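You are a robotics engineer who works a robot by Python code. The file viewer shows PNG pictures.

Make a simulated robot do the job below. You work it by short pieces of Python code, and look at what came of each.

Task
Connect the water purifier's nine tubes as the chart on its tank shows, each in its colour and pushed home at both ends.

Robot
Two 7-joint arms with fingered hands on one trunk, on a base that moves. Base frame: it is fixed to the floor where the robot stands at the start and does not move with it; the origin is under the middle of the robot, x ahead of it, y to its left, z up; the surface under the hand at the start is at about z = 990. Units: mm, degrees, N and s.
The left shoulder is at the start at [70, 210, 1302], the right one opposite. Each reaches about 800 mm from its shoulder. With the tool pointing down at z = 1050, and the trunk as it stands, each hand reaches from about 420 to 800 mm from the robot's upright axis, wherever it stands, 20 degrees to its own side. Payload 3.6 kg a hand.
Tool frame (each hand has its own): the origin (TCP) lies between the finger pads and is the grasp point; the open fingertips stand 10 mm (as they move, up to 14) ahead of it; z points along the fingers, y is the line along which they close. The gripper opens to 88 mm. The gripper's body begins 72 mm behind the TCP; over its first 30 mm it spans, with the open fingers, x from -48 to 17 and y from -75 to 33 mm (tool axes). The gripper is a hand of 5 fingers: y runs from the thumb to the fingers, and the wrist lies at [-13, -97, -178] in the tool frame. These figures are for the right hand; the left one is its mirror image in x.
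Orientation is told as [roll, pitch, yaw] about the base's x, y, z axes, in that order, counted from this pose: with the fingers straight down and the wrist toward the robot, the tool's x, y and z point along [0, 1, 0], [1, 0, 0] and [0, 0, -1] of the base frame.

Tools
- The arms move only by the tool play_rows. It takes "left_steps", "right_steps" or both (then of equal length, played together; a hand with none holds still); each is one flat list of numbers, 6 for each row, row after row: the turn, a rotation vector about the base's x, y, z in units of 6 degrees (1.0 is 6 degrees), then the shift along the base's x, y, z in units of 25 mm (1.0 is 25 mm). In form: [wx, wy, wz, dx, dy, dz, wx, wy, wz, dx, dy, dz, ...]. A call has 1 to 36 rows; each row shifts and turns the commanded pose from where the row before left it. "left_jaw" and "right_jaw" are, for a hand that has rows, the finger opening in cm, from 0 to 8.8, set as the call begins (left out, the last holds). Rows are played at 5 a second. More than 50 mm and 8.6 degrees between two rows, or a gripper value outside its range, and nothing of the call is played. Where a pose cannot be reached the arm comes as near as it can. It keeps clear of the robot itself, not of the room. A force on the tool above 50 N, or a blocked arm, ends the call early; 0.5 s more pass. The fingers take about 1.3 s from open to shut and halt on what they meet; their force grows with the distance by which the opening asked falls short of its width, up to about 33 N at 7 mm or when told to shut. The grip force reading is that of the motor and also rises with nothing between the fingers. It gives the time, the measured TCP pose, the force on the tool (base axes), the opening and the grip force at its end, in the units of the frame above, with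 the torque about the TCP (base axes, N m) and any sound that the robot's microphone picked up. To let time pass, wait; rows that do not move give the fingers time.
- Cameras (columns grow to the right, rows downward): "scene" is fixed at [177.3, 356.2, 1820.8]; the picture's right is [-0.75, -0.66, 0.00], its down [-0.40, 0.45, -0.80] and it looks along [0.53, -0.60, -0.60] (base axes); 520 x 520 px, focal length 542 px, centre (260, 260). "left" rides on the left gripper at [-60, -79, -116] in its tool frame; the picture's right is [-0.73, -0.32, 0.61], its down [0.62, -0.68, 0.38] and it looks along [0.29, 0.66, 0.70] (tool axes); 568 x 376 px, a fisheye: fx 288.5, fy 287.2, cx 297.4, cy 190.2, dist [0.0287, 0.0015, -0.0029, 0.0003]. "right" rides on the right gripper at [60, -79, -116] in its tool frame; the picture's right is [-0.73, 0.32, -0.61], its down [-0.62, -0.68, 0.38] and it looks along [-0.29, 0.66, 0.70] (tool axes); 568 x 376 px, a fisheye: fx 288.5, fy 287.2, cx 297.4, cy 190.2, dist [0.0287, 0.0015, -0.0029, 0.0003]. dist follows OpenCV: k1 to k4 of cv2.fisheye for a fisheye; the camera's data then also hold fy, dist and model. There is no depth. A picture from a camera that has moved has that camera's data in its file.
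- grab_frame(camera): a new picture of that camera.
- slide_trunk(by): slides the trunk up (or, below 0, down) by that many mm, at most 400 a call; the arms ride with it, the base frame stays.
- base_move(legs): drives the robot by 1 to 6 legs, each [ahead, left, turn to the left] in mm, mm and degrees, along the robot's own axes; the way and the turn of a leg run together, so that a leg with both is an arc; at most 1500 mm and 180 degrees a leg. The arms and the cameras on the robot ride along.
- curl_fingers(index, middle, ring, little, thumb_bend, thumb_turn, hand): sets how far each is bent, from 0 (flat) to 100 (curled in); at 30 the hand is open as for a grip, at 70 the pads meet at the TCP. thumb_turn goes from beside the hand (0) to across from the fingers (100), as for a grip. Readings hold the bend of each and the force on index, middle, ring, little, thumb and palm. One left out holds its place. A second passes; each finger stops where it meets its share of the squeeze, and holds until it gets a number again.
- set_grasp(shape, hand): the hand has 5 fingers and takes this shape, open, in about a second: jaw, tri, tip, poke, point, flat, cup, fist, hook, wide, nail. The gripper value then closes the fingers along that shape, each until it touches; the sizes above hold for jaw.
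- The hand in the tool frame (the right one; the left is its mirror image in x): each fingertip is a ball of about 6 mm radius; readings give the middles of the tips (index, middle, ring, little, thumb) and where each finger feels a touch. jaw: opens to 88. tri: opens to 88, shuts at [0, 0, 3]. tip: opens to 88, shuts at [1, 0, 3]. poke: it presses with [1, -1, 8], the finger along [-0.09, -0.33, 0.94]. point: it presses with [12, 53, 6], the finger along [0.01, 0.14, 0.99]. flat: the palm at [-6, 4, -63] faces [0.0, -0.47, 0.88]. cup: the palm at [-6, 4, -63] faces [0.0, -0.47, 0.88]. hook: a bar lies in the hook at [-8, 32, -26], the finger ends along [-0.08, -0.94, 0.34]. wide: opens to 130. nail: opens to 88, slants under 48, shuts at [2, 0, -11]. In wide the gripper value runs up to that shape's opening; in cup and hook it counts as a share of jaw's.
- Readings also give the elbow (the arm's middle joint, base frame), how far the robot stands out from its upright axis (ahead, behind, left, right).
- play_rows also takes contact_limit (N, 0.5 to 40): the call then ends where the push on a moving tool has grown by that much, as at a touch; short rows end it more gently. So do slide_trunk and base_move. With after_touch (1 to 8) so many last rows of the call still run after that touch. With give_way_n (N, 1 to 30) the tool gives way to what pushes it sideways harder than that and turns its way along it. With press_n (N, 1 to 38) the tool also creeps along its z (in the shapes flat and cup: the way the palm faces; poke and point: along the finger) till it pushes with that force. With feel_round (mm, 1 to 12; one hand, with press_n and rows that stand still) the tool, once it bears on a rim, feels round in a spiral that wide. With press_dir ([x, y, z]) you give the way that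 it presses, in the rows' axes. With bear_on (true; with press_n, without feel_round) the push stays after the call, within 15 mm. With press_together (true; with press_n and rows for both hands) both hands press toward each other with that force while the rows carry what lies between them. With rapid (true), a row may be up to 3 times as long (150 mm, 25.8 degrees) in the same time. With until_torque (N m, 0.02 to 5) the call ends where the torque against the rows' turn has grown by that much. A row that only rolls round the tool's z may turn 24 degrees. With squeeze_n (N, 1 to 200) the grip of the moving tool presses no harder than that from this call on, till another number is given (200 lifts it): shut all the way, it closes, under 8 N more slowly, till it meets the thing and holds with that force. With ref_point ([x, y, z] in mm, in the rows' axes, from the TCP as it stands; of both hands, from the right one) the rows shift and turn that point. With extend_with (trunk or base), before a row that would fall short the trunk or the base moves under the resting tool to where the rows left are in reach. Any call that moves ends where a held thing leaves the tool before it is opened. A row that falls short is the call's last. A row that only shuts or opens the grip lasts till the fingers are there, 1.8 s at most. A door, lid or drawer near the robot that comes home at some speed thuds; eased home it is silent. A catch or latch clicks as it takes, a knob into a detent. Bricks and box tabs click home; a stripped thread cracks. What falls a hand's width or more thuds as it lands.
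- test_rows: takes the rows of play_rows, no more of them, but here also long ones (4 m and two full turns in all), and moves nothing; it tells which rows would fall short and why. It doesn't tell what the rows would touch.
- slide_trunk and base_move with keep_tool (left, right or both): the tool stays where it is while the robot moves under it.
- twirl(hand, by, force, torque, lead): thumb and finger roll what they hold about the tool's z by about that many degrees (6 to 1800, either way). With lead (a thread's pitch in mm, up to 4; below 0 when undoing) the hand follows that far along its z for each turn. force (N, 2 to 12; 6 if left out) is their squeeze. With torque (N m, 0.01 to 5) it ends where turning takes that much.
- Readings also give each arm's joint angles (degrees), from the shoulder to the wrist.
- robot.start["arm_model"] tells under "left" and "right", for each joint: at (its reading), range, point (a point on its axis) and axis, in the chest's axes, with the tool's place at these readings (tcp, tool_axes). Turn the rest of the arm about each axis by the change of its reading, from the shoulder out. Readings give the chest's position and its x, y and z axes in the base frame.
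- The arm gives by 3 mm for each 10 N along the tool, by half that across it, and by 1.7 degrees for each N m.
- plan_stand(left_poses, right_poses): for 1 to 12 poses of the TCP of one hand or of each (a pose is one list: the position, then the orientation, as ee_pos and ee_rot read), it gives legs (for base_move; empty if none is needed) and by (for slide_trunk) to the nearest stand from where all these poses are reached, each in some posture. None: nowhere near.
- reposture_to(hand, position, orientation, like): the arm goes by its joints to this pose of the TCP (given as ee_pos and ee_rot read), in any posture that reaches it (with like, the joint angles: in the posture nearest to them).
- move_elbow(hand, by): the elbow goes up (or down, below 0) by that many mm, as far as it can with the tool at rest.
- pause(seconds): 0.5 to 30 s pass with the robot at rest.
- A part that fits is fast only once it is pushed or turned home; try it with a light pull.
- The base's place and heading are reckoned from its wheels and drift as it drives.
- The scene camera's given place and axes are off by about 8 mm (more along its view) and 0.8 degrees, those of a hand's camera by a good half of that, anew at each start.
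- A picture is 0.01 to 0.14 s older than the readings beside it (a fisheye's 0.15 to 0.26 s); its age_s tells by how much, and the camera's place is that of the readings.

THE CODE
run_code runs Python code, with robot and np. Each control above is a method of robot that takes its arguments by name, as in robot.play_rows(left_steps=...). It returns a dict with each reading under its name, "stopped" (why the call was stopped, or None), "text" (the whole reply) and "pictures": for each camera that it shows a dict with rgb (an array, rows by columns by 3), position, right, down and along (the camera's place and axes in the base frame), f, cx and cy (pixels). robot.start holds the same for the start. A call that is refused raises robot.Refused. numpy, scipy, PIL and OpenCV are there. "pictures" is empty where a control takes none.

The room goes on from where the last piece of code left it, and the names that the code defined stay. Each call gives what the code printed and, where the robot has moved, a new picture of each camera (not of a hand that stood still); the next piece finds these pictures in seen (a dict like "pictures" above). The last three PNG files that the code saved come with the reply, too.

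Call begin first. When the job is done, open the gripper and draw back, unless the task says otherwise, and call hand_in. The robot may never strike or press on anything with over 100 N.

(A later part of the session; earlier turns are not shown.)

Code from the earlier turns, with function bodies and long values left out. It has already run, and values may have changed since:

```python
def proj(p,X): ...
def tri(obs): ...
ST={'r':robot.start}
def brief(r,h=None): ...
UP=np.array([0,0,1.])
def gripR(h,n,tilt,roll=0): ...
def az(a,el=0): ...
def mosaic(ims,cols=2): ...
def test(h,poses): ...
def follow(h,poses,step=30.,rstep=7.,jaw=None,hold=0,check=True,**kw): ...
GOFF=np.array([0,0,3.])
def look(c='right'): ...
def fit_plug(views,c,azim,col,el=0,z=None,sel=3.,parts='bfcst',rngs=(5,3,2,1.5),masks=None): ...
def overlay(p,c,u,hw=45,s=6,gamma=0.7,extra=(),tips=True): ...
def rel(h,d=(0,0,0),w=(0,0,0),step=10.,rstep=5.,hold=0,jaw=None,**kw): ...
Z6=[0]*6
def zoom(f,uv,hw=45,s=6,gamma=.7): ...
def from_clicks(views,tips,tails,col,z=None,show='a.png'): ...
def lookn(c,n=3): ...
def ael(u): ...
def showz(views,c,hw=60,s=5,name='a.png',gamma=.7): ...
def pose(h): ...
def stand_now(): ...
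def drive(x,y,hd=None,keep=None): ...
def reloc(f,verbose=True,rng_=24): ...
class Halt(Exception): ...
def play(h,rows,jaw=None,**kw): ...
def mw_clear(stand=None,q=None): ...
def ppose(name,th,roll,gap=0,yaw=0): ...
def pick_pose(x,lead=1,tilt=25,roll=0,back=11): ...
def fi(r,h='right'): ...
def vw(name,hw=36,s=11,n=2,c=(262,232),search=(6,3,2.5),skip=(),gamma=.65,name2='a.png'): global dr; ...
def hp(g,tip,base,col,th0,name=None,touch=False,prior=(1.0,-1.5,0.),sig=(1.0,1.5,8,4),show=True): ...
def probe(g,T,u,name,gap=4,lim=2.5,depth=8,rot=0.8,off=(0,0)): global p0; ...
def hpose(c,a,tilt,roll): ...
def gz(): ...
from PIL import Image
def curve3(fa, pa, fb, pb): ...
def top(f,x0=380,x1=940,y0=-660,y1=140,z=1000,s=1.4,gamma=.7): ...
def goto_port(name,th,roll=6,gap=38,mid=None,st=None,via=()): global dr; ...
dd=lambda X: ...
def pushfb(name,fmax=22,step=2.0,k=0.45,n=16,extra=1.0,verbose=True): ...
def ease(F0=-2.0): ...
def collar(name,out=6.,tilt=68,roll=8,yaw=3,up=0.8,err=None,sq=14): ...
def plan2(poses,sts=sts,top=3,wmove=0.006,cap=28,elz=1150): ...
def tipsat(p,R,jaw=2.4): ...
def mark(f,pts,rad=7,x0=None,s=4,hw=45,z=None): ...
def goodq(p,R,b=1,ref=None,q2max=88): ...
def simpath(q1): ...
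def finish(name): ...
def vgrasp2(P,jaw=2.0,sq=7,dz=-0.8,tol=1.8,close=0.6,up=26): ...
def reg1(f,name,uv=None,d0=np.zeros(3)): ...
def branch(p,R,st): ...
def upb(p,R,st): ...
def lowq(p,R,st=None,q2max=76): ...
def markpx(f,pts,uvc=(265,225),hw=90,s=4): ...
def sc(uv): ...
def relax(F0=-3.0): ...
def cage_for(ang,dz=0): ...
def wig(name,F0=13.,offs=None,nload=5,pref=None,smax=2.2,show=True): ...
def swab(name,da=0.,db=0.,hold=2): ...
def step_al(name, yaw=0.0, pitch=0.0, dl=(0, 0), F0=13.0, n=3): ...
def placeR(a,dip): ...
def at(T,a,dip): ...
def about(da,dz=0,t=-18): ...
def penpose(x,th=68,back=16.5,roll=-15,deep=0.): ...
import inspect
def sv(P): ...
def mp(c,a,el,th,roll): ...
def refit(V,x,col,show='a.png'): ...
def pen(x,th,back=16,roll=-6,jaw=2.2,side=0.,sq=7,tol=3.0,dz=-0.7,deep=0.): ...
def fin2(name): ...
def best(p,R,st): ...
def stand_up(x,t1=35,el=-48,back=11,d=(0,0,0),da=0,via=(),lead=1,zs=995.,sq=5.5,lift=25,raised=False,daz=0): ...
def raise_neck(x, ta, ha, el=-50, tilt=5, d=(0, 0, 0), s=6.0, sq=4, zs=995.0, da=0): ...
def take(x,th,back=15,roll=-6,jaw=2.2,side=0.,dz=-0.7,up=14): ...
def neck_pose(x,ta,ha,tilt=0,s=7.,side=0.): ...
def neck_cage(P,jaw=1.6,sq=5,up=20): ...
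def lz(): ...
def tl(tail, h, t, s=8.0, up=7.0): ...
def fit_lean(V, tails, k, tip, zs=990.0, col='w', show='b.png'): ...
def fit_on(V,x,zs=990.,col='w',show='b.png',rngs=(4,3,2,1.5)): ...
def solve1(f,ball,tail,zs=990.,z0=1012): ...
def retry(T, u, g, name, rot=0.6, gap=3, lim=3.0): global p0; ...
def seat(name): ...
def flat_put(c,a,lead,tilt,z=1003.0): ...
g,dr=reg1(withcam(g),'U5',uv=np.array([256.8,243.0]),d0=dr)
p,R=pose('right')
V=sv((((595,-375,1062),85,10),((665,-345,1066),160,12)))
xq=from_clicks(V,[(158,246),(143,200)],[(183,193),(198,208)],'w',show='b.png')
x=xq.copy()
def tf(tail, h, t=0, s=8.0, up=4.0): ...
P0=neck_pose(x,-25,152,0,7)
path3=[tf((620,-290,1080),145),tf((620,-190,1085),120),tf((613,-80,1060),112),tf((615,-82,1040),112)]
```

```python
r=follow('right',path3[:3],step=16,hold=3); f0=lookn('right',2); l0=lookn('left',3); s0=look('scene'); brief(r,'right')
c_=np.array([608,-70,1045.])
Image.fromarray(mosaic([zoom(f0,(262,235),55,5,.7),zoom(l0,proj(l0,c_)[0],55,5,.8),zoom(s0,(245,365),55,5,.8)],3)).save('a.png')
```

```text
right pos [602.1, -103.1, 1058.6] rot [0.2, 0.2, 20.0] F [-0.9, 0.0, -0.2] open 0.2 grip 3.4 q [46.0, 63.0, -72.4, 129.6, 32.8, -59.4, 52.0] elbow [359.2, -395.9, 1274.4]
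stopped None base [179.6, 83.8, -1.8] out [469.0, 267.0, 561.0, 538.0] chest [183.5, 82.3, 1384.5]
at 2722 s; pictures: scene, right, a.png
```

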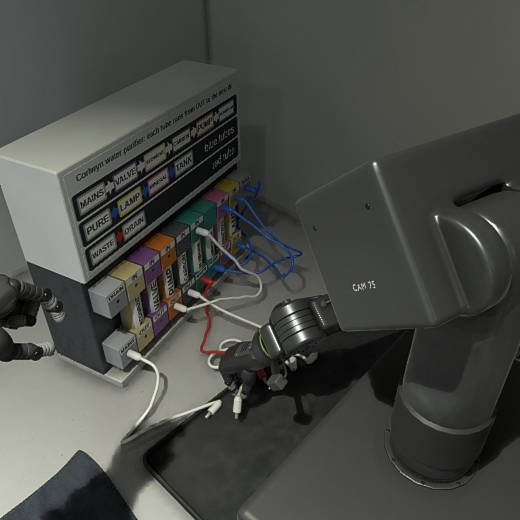

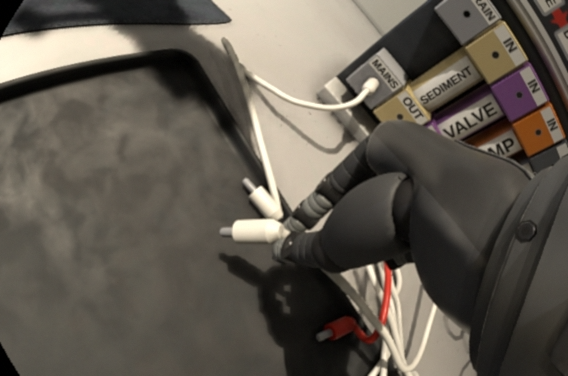

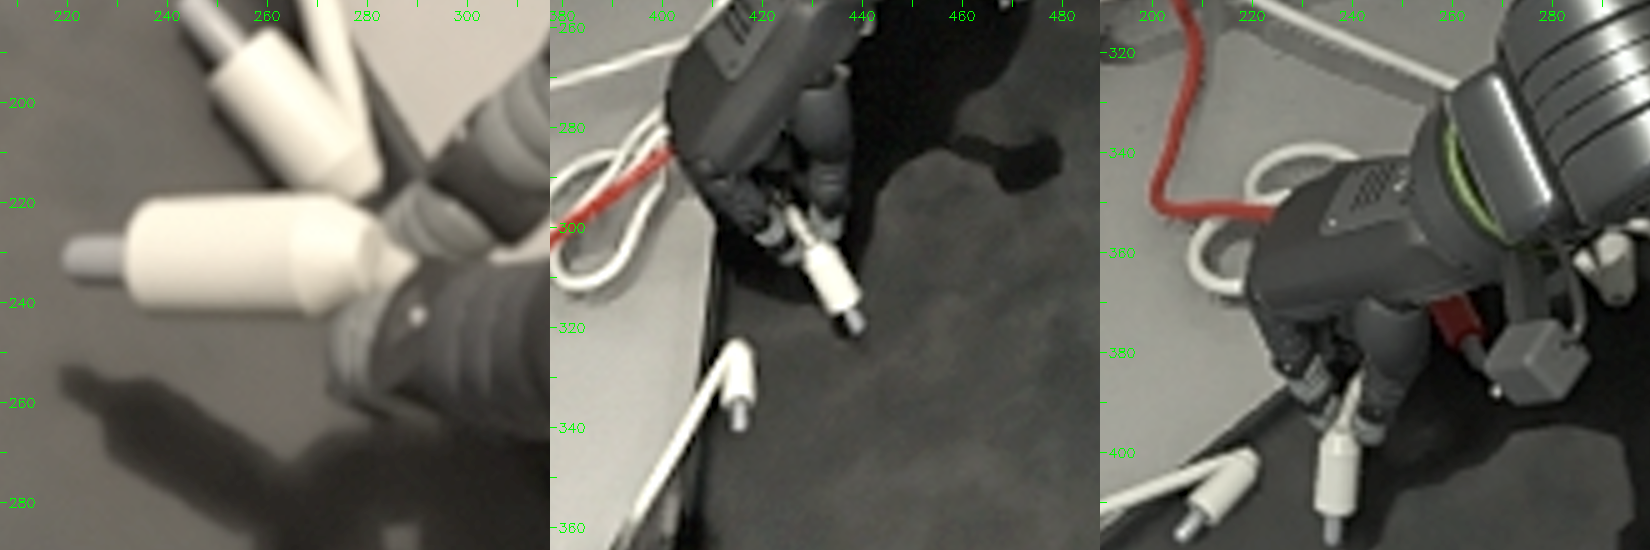

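```python
S_,e=tri([(f0,(220,231.5)),(l0,(438.5,319.5))]); B_,e2=tri([(f0,(282,231)),(l0,(430,304))]); print(S_.round(1),B_.round(1),ael((S_-B_)/np.linalg.norm(S_-B_)),np.linalg.norm(S_-B_),gz())
r=follow('right',[tf((622,-88,1032),114),tf((634,-98,1018),116)],step=5,hold=2); fi(r); f1=look()
r=play('right',[Z6]*4,jaw=2.2,squeeze_n=200); f2=look(); r=rel('right',(0,0,36),step=8)
V=sv((((690,-120,1068),165,15),((610,-165,1065),85,10)))
showz(V,np.array([622,-90,1010.]),hw=60,s=5)
Image.fromarray(mosaic([zoom(f,(265,235),55,5,.7) for f in (f1,f2)],2)).save('b.png')
```

```text
[ 602.8  -63.  1022.1] [ 613.8  -80.7 1055.2] (np.float64(121.92572901058514), np.float64(-57.74459785044041)) 39.08937616624599 [ 617.   -86.4 1055.7]
t 2724.8 open 0.2 ff [0.1, 0.0, 0.1] tips [[1.2, 5.9, 3.7], [-7.0, -2.7, -45.2], [-0.7, -6.3, 2.9]] F [0.05, -0.27, -0.17] touch []
at 2734 s; pictures: scene, right, a.png, b.png
```

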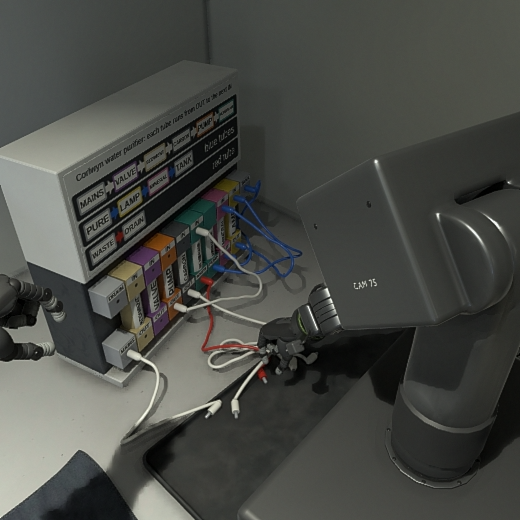

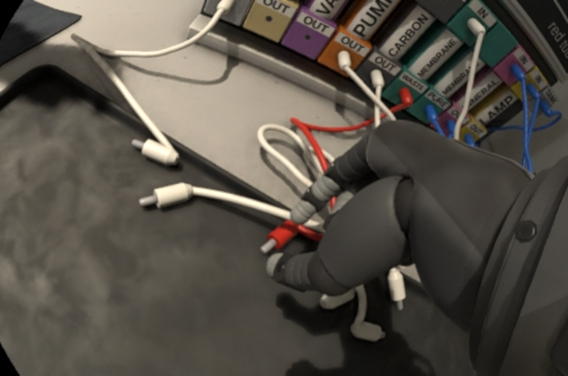

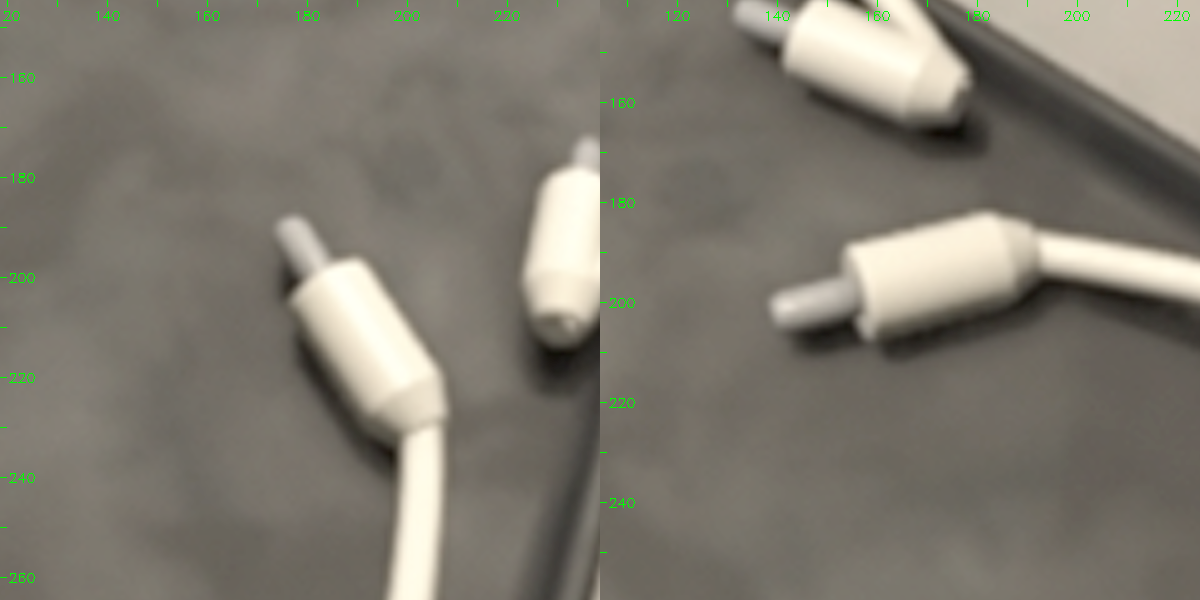

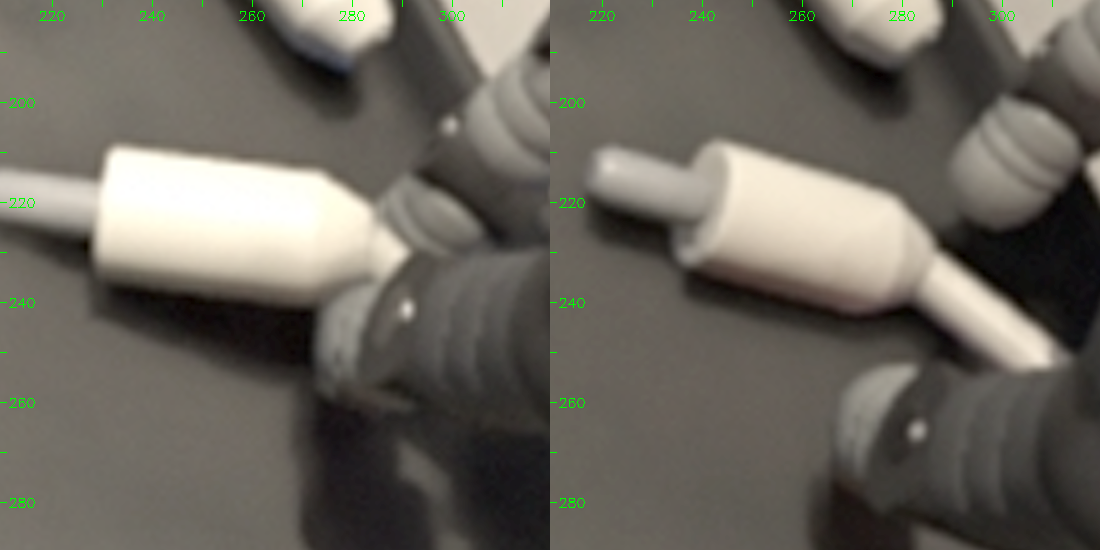

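```python
xq=from_clicks(V,[(176,188),(139,202)],[(204,230),(192,190)],'w',show=None)
W=sv((((690,-215,1095),95,15),((770,-170,1100),165,0)))
print([v['position'].round() for v in W])
showz(W,np.array([700,-150,1012.]),hw=105,s=3)
```

```text
len 41.0 plug [ 624.   -80.7 1000.3  137.    -4.8] [47, 47] 0.63
[array([ 605., -195., 1225.]), array([ 693., -236., 1217.])]
at 2738 s; pictures: scene, right, a.png
```

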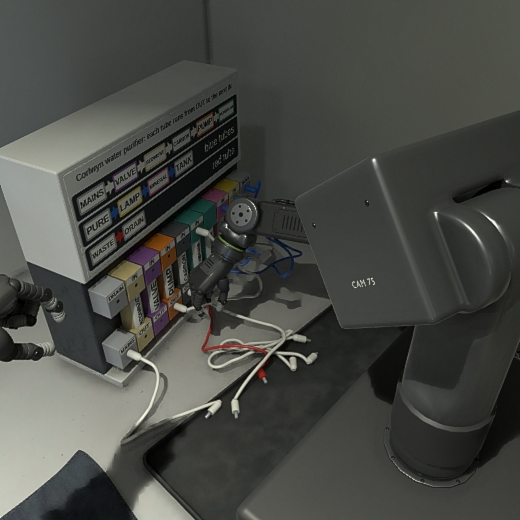

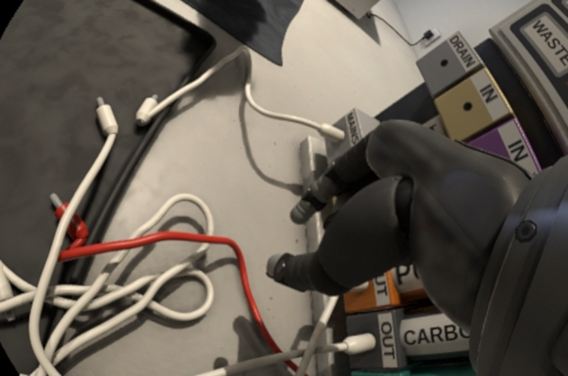

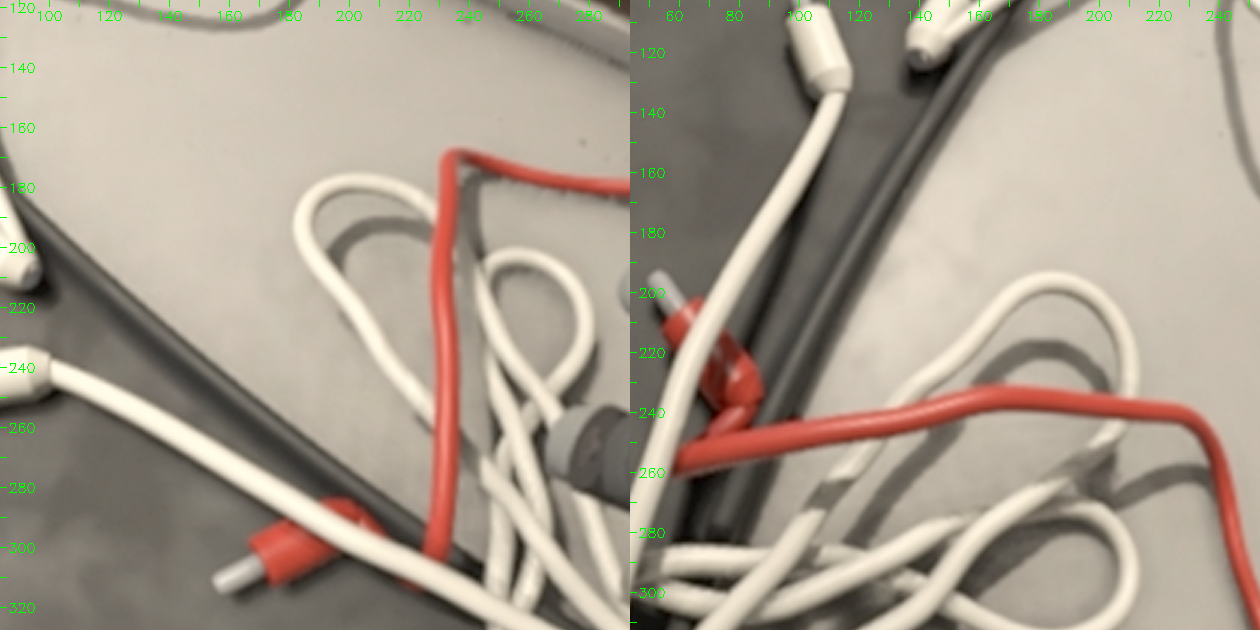

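```python
print('red'); C=curve3(W[0],[(235,170),(232,190),(231,210),(232,240),(232,270),(230,298)],W[1],[(245,290),(240,255),(230,241),(200,238),(168,235),(140,241),(110,246),(85,251),(58,258)])
print('W3 loop'); C=curve3(W[0],[(228,190),(205,177),(186,184),(185,200),(198,216),(212,238),(228,256),(250,280)],W[1],[(205,250),(211,225),(204,204),(186,196),(170,203),(155,221),(138,233),(120,255),(100,280),(80,305)])
print('W5'); C=curve3(W[0],[(102,241),(140,260),(180,283),(220,305),(255,322)],W[1],[(112,134),(100,162),(80,195),(62,228),(52,262),(42,300),(35,330)])
```

```text
red
(235, 170) [230. 241.] [ 767. -151. 1017.] [0. 0.]
(232, 190) [199. 238.] [ 739. -162. 1028.] [-0.  -0.1]
(231, 210) [168. 235.] [ 716. -173. 1039.] [-0.  -0.1]
(232, 240) [131. 242.] [ 696. -187. 1038.] [-0.  -0.1]
(232, 270) [ 96. 249.] [ 678. -198. 1036.] [-0. -0.]
(230, 298) [ 68. 255.] [ 662. -207. 1029.] [-0. -0.]
W3 loop
(228, 190) [206. 244.] [ 753. -156. 1005.] [0. 0.]
(205, 177) [206. 210.] [ 741. -135. 1018.] [0. 0.]
(186, 184) [207. 212.] [ 755. -109.  966.] [0.  0.1]
(185, 200) [176. 201.] [ 717. -133. 1007.] [-0. -0.]
(198, 216) [160. 215.] [ 709. -151. 1013.] [-0.  -0.1]
(212, 238) [138. 233.] [ 699. -172. 1015.] [-0.  -0.1]
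(228, 256) [122. 253.] [ 693. -190. 1017.] [-0. -0.]
(250, 280) [ 99. 281.] [ 685. -214. 1020.] [-0.1 -0.1]
W5
(102, 241) [112. 135.] [ 646. -103. 1005.] [-0. -0.]
(140, 260) [ 97. 167.] [ 651. -139. 1014.] [-0. -0.]
(180, 283) [ 76. 202.] [ 652. -173. 1026.] [-0.1 -0.1]
(220, 305) [ 58. 243.] [ 654. -204. 1031.] [-0.  -0.1]
(255, 322) [ 46. 286.] [ 656. -230. 1030.] [-0. -0.]
at 2738 s; pictures: none, as the robot has not moved
```

```python
x=xq.copy(); x[2]=1002; x[4]=0
for a in (100,110,120):
    print(a,[(t,best(*hpose((716,-98,1010),a,t,0),stand_now())) for t in (-25,-15,0,15)])
print(best(*pick_pose(x,1,12,0,9),stand_now()))
```

```text
100 [(-25, 13), (-15, 21), (0, 34), (15, 44)]
110 [(-25, 19), (-15, 28), (0, 41), (15, 48)]
120 [(-25, 26), (-15, 34), (0, 44), (15, 51)]
39
at 2738 s; pictures: none, as the robot has not moved
```

```python
src=inspect.getsource(stand_up).replace("raised=False,daz=0):","raised=False,daz=0,jaw=2.4,side=0.):").replace("sq=sq,raised=raised)","sq=sq,raised=raised,jaw=jaw,side=side)")
exec(src)
try:
    xs=stand_up(x,t1=10,el=-35,back=9,d=(76,-14,0),da=-27,zs=990.,lift=45,via=[hpose((640,-88,1055),130,0,0)],jaw=2.1,side=1.0)
except Halt as e: print('HALT',e)
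V=sv((((770,-125,1062),165,10),((705,-170,1075),88,12)))
showz(V,np.array([714,-100,1005.]),hw=60,s=5)
```

```text
margins 37 20
touch z 1005.5 want 1005.0 None
pos [614.2, -107.4, 1005.4] rot [9.9, 0.6, 45.0] F [-0.21, -0.43, 2.05] M [-0.04, -0.01, 0.02] open 7.9 grip 5.9 ff [5.2, 0.0, 0.0, 0.1, 6.9, 0.0] tips [[1.4, 10.0, 3.8], [-6.8, -1.5, -47.9], [0.3, -11.7, 2.7]] stop None [('right_touch', [[0.5, 7.1, 4.0], None, None, None, [-1.4, -8.7, 3.6]])]
t 2749.8 open 7.7 ff [3.2, 0.1, 3.4] tips [[1.4, 11.1, 3.8], [-6.7, -2.4, -45.3], [1.0, -11.8, 2.4]] F [0.0, 0.0, 0.4] touch [[0.8, 6.8, 3.1], [0.6, -6.9, 2.9]] stopped in row 5 (right h
z-want -3.4 held 4.6
at 2759 s; pictures: scene, right, c.png, a.png
```

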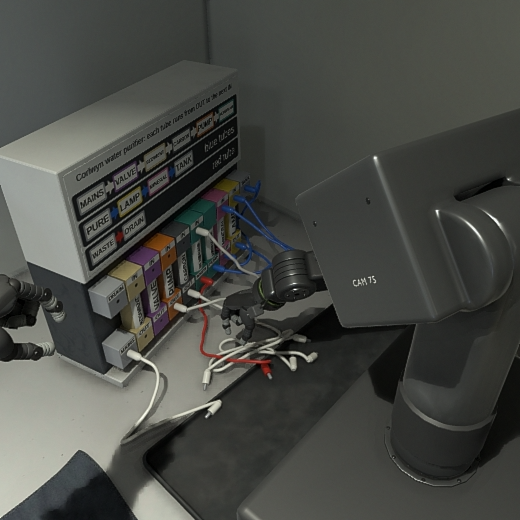

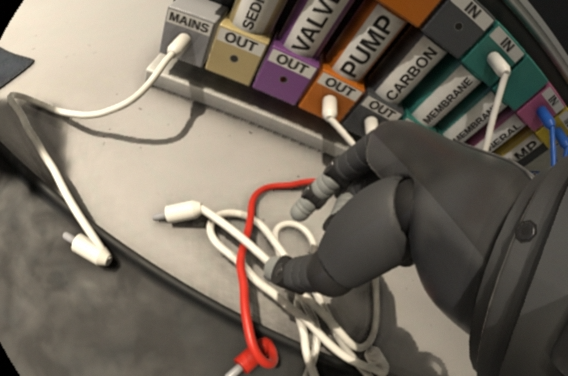

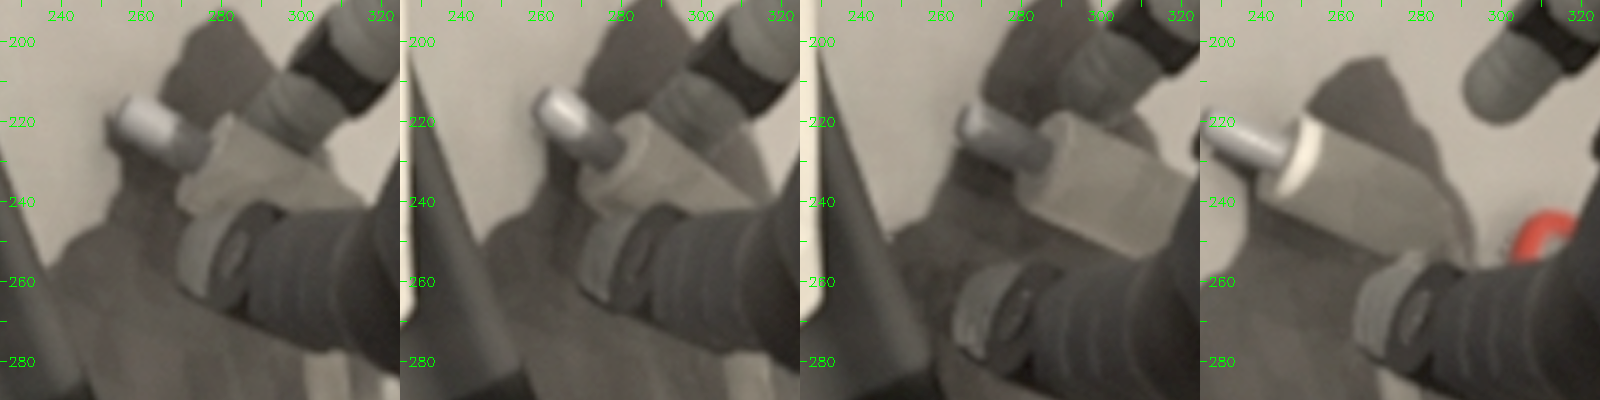

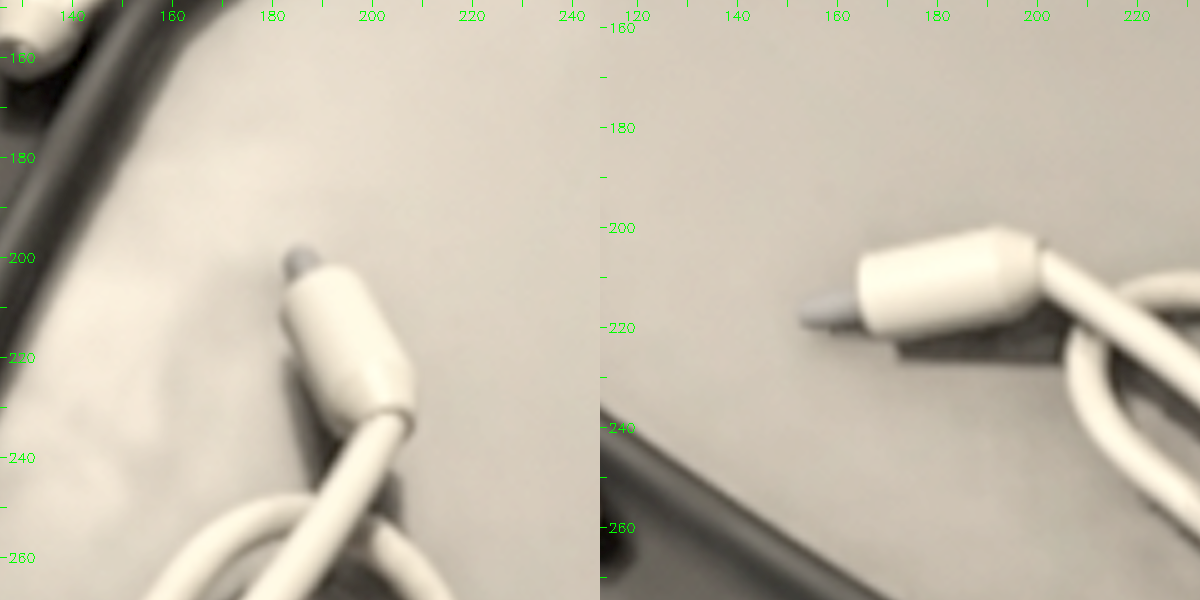

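```python
Image.fromarray(mosaic([zoom(V[0],(150,290),85,4,.8),zoom(V[1],(275,275),85,4,.8)],2)).save('a.png')
Image.fromarray(zoom(look('scene'),(250,345),65,7,.8)).save('b.png')
x=fit_lean(V,[(203,234),(201,209)],1,(154,218),show='c.png')
```

```text
tail [ 729.7 -114.8 1007. ] tip [709.7 -85.7 992. ] len 38.3 az,el 124.5 -23.0
fit [716.7 -94.  995.7 120.6 -30.9] [40, 40] 0.34 ball [712.3 -86.5 990.6]
at 2759 s; pictures: a.png, b.png, c.png
```

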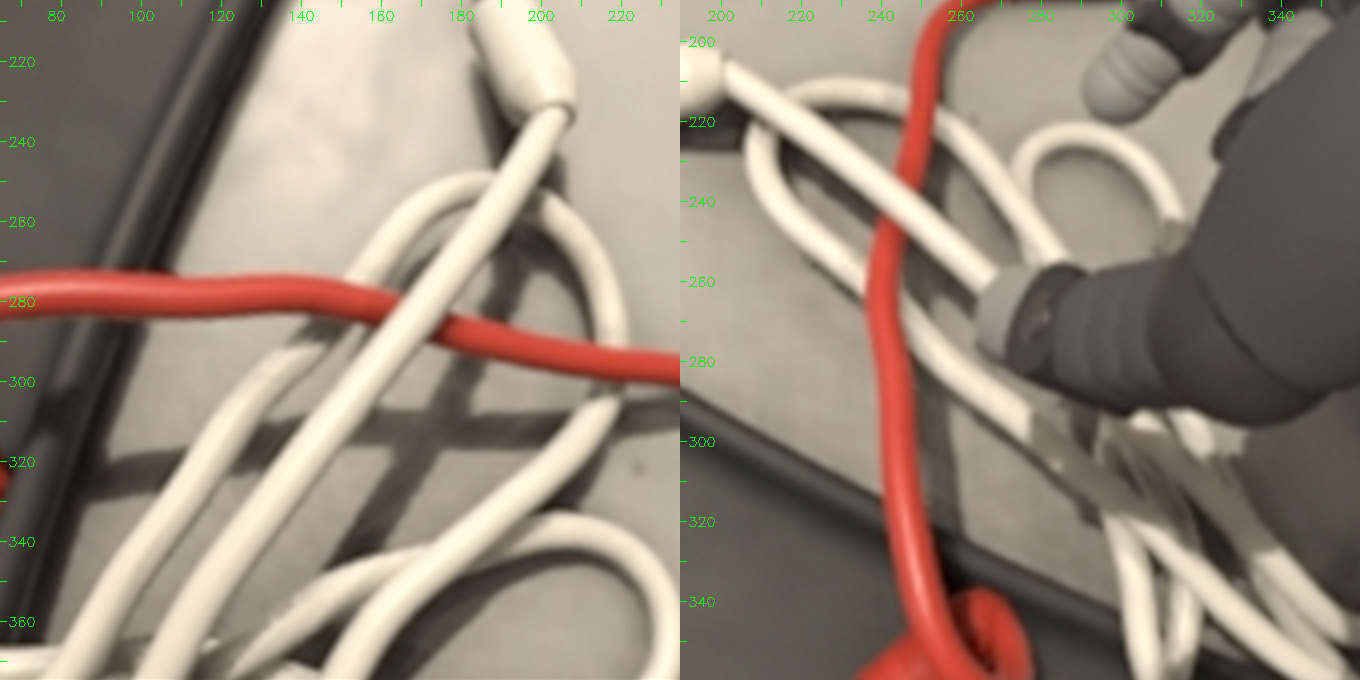

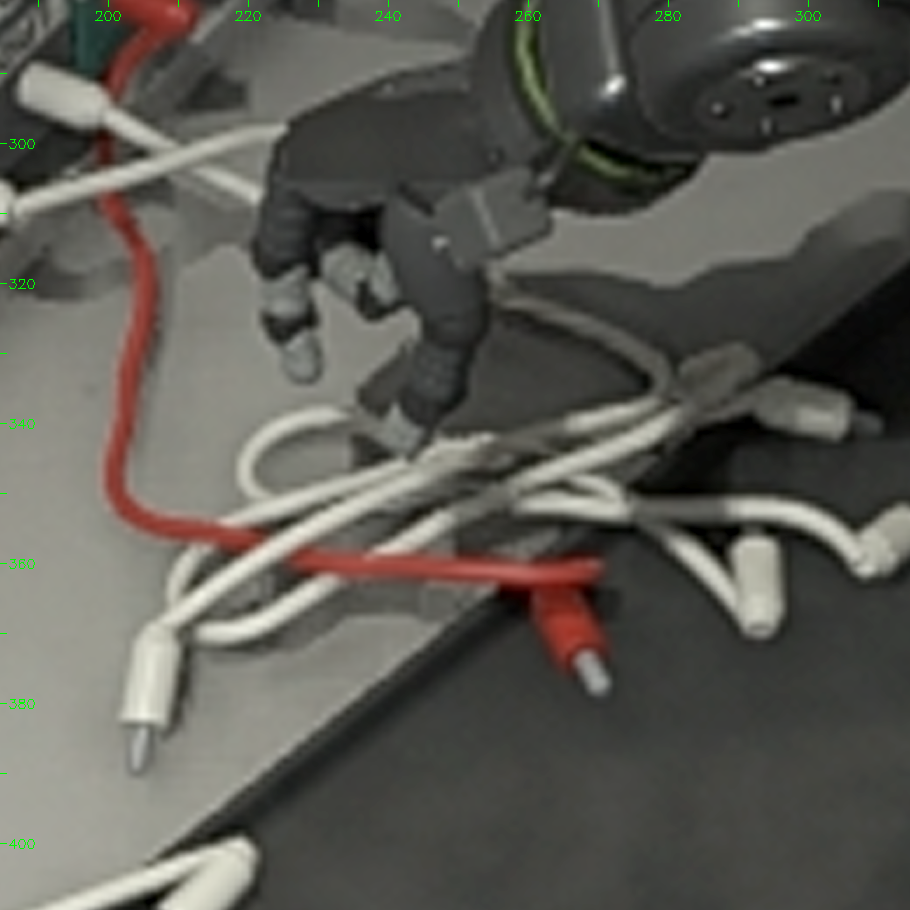

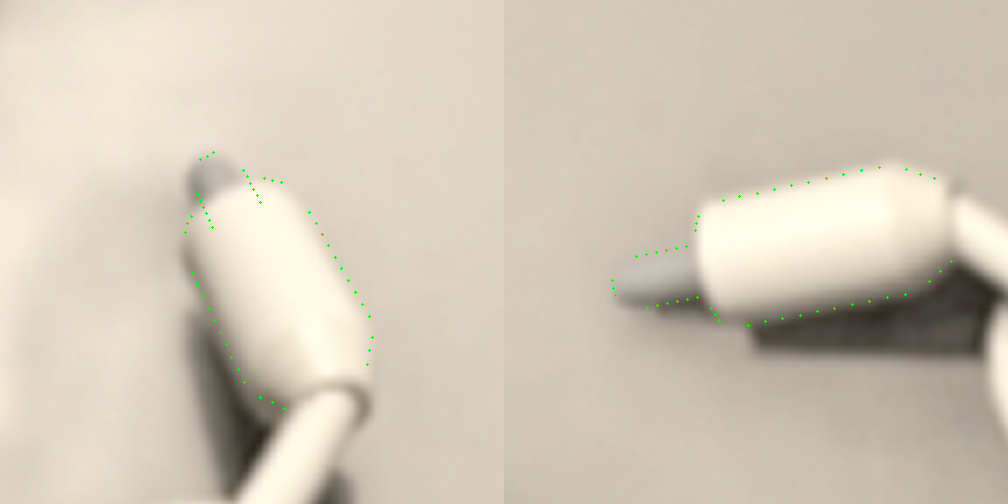

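```python
x[2]+=1.5
PS={'V':penpose(x,56,15.5,-6),'U3g':ppose('U3',58,6,40),'U3':ppose('U3',58,6,0),'U3r':ppose('U3',72,6,0,yaw=7),'U3rg':ppose('U3',72,6,20,yaw=7)}
print(list(PS))
for st in [(187,88,0),(170,160,0),(150,200,0),(120,200,0),(170,240,0),(120,260,0),(170,300,0),(150,200,-15),(150,260,-15),(170,240,15)]:
    print(st,[best(p,R,st+(1388,)) for p,R in PS.values()])
```

```text
['V', 'U3g', 'U3', 'U3r', 'U3rg']
(stand=None, q=None)
(187, 88, 0) [46, 6, 7, 13, 8]
(170, 160, 0) [36, 12, 15, 22, 21]
(150, 200, 0) [28, 19, 22, 29, 27]
(120, 200, 0) [22, 22, 25, 33, 31]
(170, 240, 0) [24, 23, 25, 32, 31]
(120, 260, 0) [-50, 30, 33, 39, 37]
(170, 300, 0) [8, 32, 34, 37, 36]
(150, 200, -15) [-50, 24, 28, 29, 28]
(150, 260, -15) [-50, 32, 36, 36, 36]
(170, 240, 15) [26, 24, 25, 27, 26]
at 2759 s; pictures: none, as the robot has not moved
```

```python
print('mw',mw_clear((165,210,0,1388)) if True else 0, pose('left')[0].round())
if mw_clear((165,210,0,1388))>40:
    r=drive(165,210,0,keep='right')
    g,d,obs=reloc(lookn('right',2))
    V=sv((((705,-170,1075),88,12),((765,-135,1062),150,10)))
    y,n,e=fit_plug(V,x[:3]-UP*1.5,x[3],'w',el=x[4],sel=12.,rngs=(3,2,1.5)); print(y.round(1),n,e,'ball',(y[:3]+10.1*az(y[3],y[4])).round(1),[v['position'].round() for v in V])
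    Image.fromarray(mosaic([overlay(f,y[:3],az(y[3],y[4]),hw=36,s=7) for f in V],2)).save('a.png'); brief(ST['r'],'right')
```

```text
mw 201.6525751783604 [ 587.  198. 1440.]
base [ 164.   207.9    0.2 1388.3] None
reg right [-1.41 -1.64 -0.99 -0.06  0.12 -0.08] {'L1': 0.06, 'L2': 0.08, 'U4': 0.02}
[716.7 -94.1 997.9 117.7 -27.8] [38, 42] 0.37755919165184937 ball [712.5 -86.2 993.2] [array([ 624., -135., 1202.]), array([ 692., -187., 1188.])]
right pos [750.0, -154.6, 1064.8] rot [9.8, 0.0, 57.8] F [-0.1, -0.3, 0.5] open 23.9 grip 0.0 q [65.0, 39.9, -62.4, 36.3, 108.7, -76.2, -71.2] elbow [451.3, -191.2, 1294.7]
stopped None base [158.9, 206.1, -1.8] out [665.0, 267.0, 561.0, 505.0] chest [164.2, 207.0, 1387.8]
at 2767 s; pictures: scene, right, left, a.png
```

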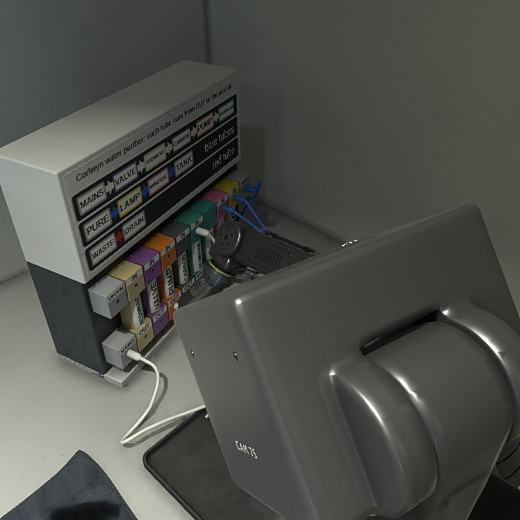

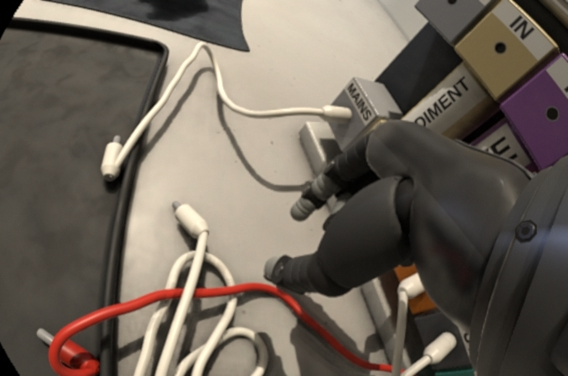

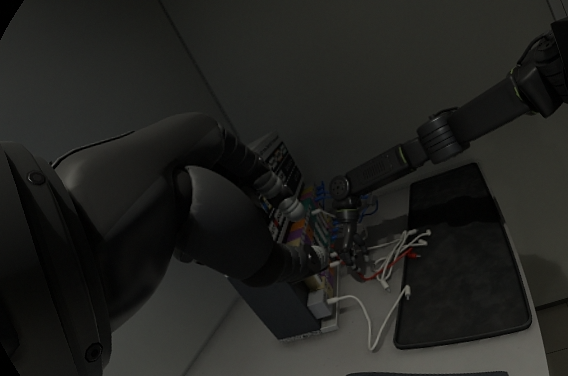

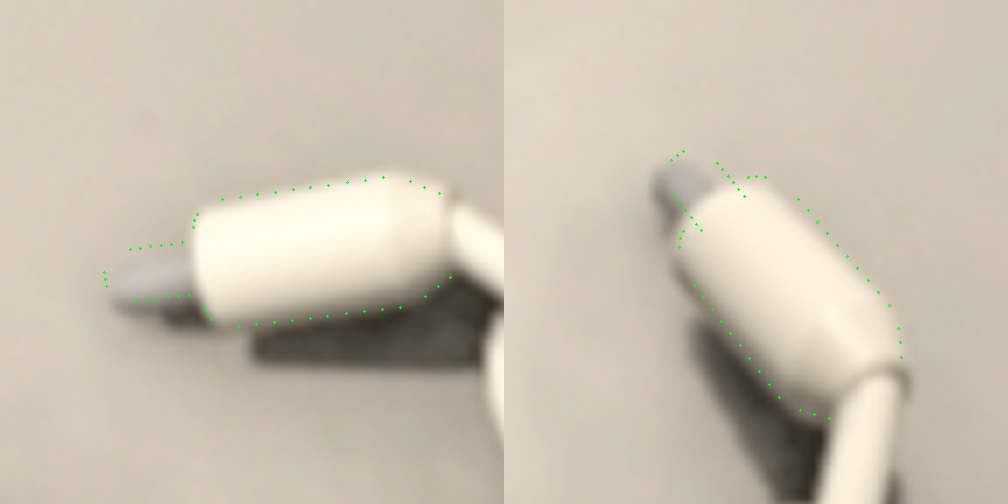

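```python
x=np.array([716.4,-94.3,997.4,121,-29.]); th=56
ok=take(x,th,back=16,roll=-6,jaw=2.2,dz=-0.3); print(ok); brief(ST['r'],'right')
p,R=pose('right')
mid=[(p+UP*45,R),mp((735,-125,1130),80,-18,th,0),mp((760,-140,1195),40,-6,th,3)]
Pt=ppose('U3',th,6,40); print(test('right',mid+[Pt,ppose('U3',th,6,0)]))
```

```text
[[734.3, -91.6, 1009.9], [741.8, -101.6, 1003.6], [709.1, -116.0, 1003.6]]
z-want -0.2
t 2773.4 open 21.0 ff [0.0, 0.0, 0.1] tips [[8.1, 17.0, 2.4], [-6.6, 17.2, 2.2], [-0.3, -18.2, 2.4]] F [0.6, 0.5, 0.5] touch [] 
t 2775.6 open 8.8 ff [3.5, 2.1, 5.6] tips [[8.4, 9.9, 3.0], [-8.0, 9.6, 3.3], [-1.5, -9.5, 1.8]] F [-0.12, 0.03, 0.12] touch [[6.3, 7.7, 3.8], [-4.5, 6.3, 0.7], [0.5, -5.9, 2.4]] 
t 2776.9 open 8.4 ff [3.4, 2.5, 5.3] tips [[8.4, 9.9, 3.0], [-7.1, 9.0, 3.1], [-1.5, -9.5, 1.8]] F [-0.21, -0.34, -0.28] touch [[6.2, 6.8, 3.9], [-4.6, 6.0, 1.6], [0.6, -6.3, 2.3]] 
True
right pos [708.3, -128.9, 1021.3] rot [26.7, -5.0, 31.8] F [-0.1, 0.0, -0.5] open 8.4 grip 7.5 q [47.4, 50.7, -57.6, 56.8, 120.8, -57.7, -46.7] elbow [382.4, -232.1, 1254.8]
stopped None base [158.9, 206.1, -1.8] out [616.0, 267.0, 561.0, 516.0] chest [163.8, 206.8, 1387.7]
True
at 2777 s; pictures: scene, right, a.png
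```

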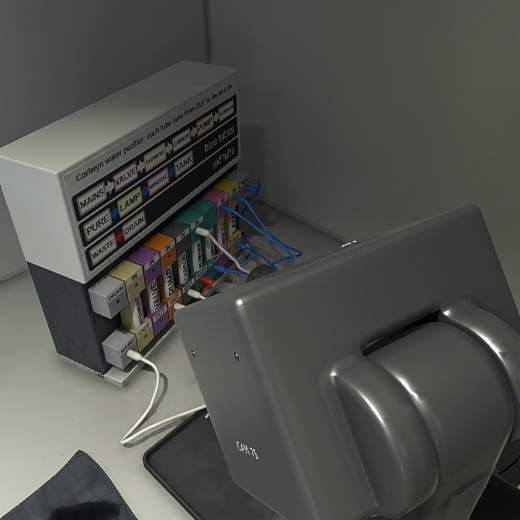

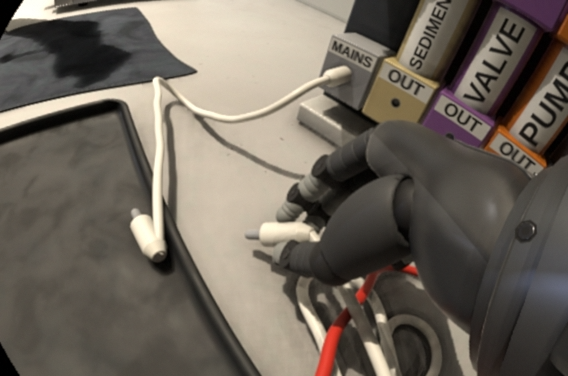

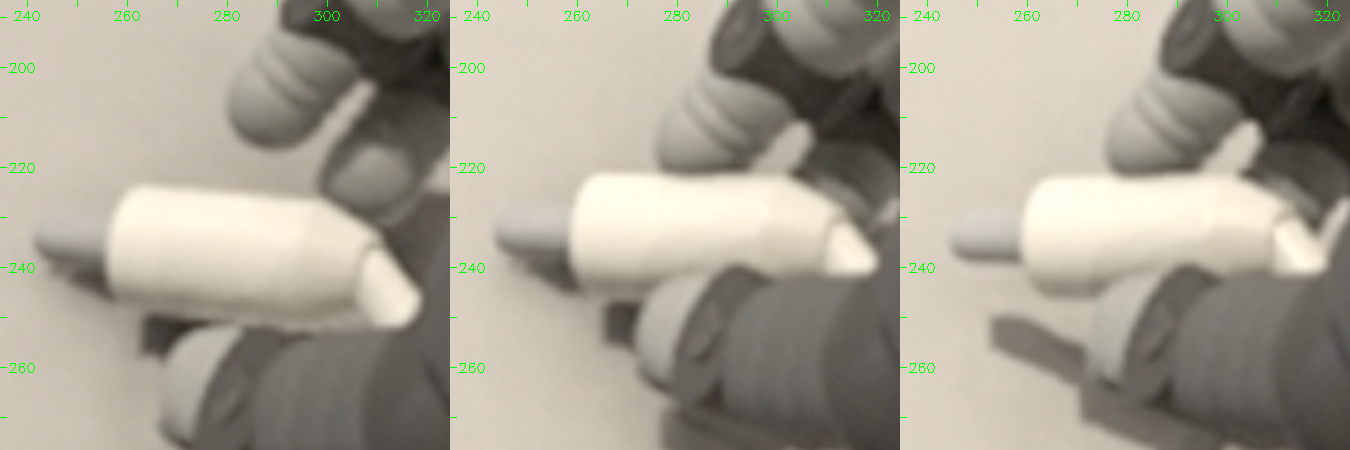

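```python
def goto2(name,th,mid,gap=34,yaw=5,roll=6,step=18):
    global dr
    r=follow('right',list(mid)+[ppose(name,th,roll,gap,yaw)],step=step,hold=3); fi(r); brief(r,'right')
    dr=np.zeros(6); return vw(name,c=(245,232),hw=42,s=10)
g=goto2('U3',60,mid)
```

```text
t 2782.0 open 8.1 ff [4.2, 2.2, 6.0] tips [[8.4, 9.9, 3.0], [-7.1, 9.0, 3.1], [-0.8, -10.2, 2.3]] F [-0.12, -0.36, -0.11] touch [[5.5, 6.9, 3.3], [-4.0, 6.0, 0.7], [0.6, -5.6, 2.2]] 
right pos [803.4, -196.4, 1189.7] rot [59.9, 5.9, -84.0] F [0.9, 0.7, -0.7] open 8.1 grip 6.9 q [51.1, 57.1, -56.9, 97.1, 10.4, -68.3, 152.3] elbow [369.8, -255.8, 1280.9]
stopped None base [158.9, 206.1, -1.8] out [675.0, 267.0, 561.0, 530.0] chest [164.2, 206.6, 1386.9]
reg right [-0.42  1.18 -0.85  0.13  0.12 -0.02] {'L2': 0.01, 'U2': 0.05, 'U3': 0.1, 'U4': 0.06}
hole px [221.5 233.5]
at 2782 s; pictures: scene, right, a.png
```

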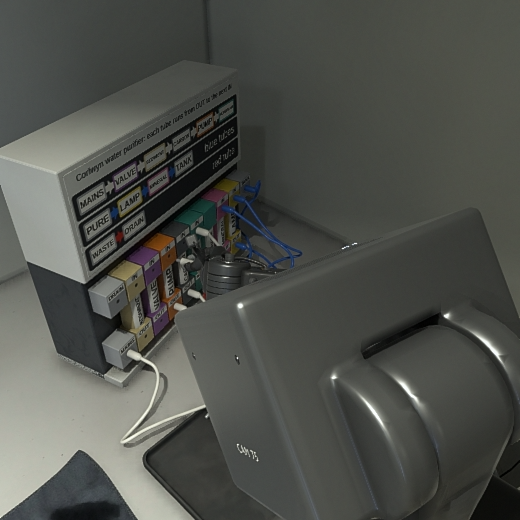

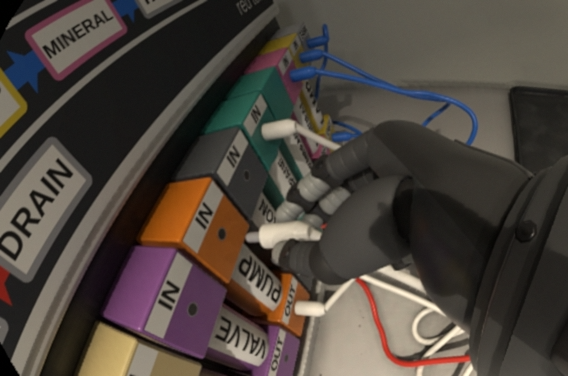

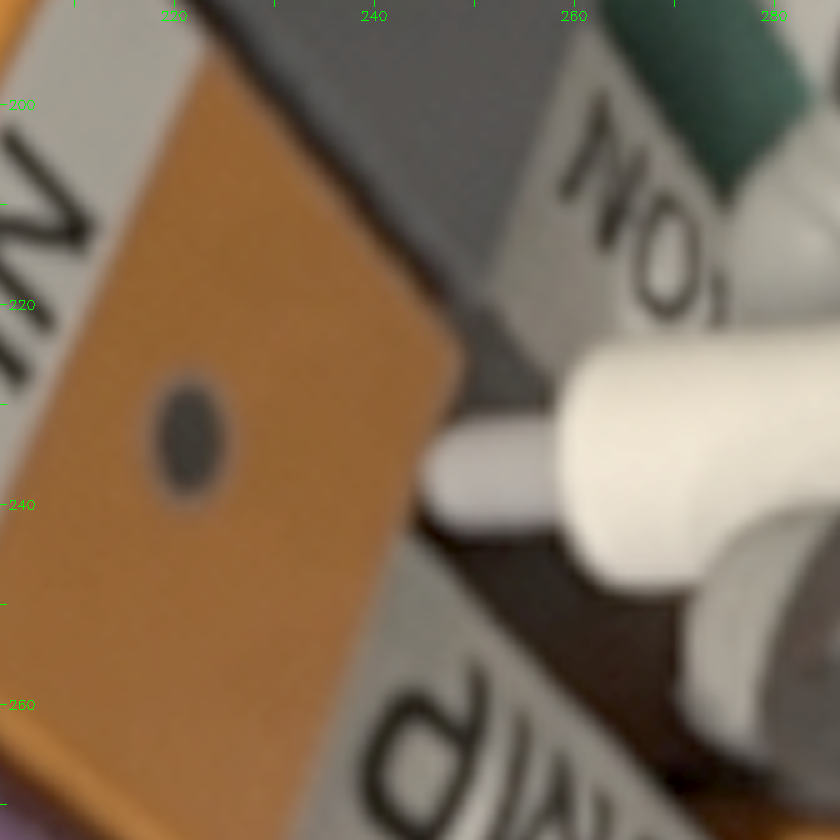

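```python
T,u=hp(g,(244.6,237.3),(258.4,236.3),'w',61.5,'U3',prior=(0.6,0.2,-3.5),sig=(0.9,1.0,7,5))
g=probe(g,T,u,'U3',rot=0.8,gap=4,lim=3.0)
```

```text
front,ey,ev,th,yaw [16.6  0.8  0.5 60.7 -7. ] cost 0.8 nE 0 apex [244.6 237.2] base [258.4 236.5]
tip rel port (n,r,up): [-18.11  -1.99  -1.11] axis az/el err [ 2.2 -0.1]
adv 4.3 F(n,r,z) [-1.6 -0.6 -0.6] ff [4.0, 2.8, 0.1, 0.0, 6.3, 0.0] stop 
t 2785.9 open 8.1 ff [4.0, 2.8, 6.3] tips [[8.4, 9.9, 3.0], [-7.1, 9.0, 3.1], [-0.8, -10.2, 2.3]] F [-1.7, 0.3, -0.6] touch [[6.2, 6.4, 3.9], [-3.9, 6.8, 0.9], [1.0, -6.4, 2.2]] stopped in row 11 (right 
reg right [-1.19  0.54 -1.72 -0.04 -0.01 -0.14] {'L2': 0.01, 'U2': 0.01, 'U4': 0.01}
hole px [251.7 237.1]
at 2786 s; pictures: scene, right, b.png, a.png
```

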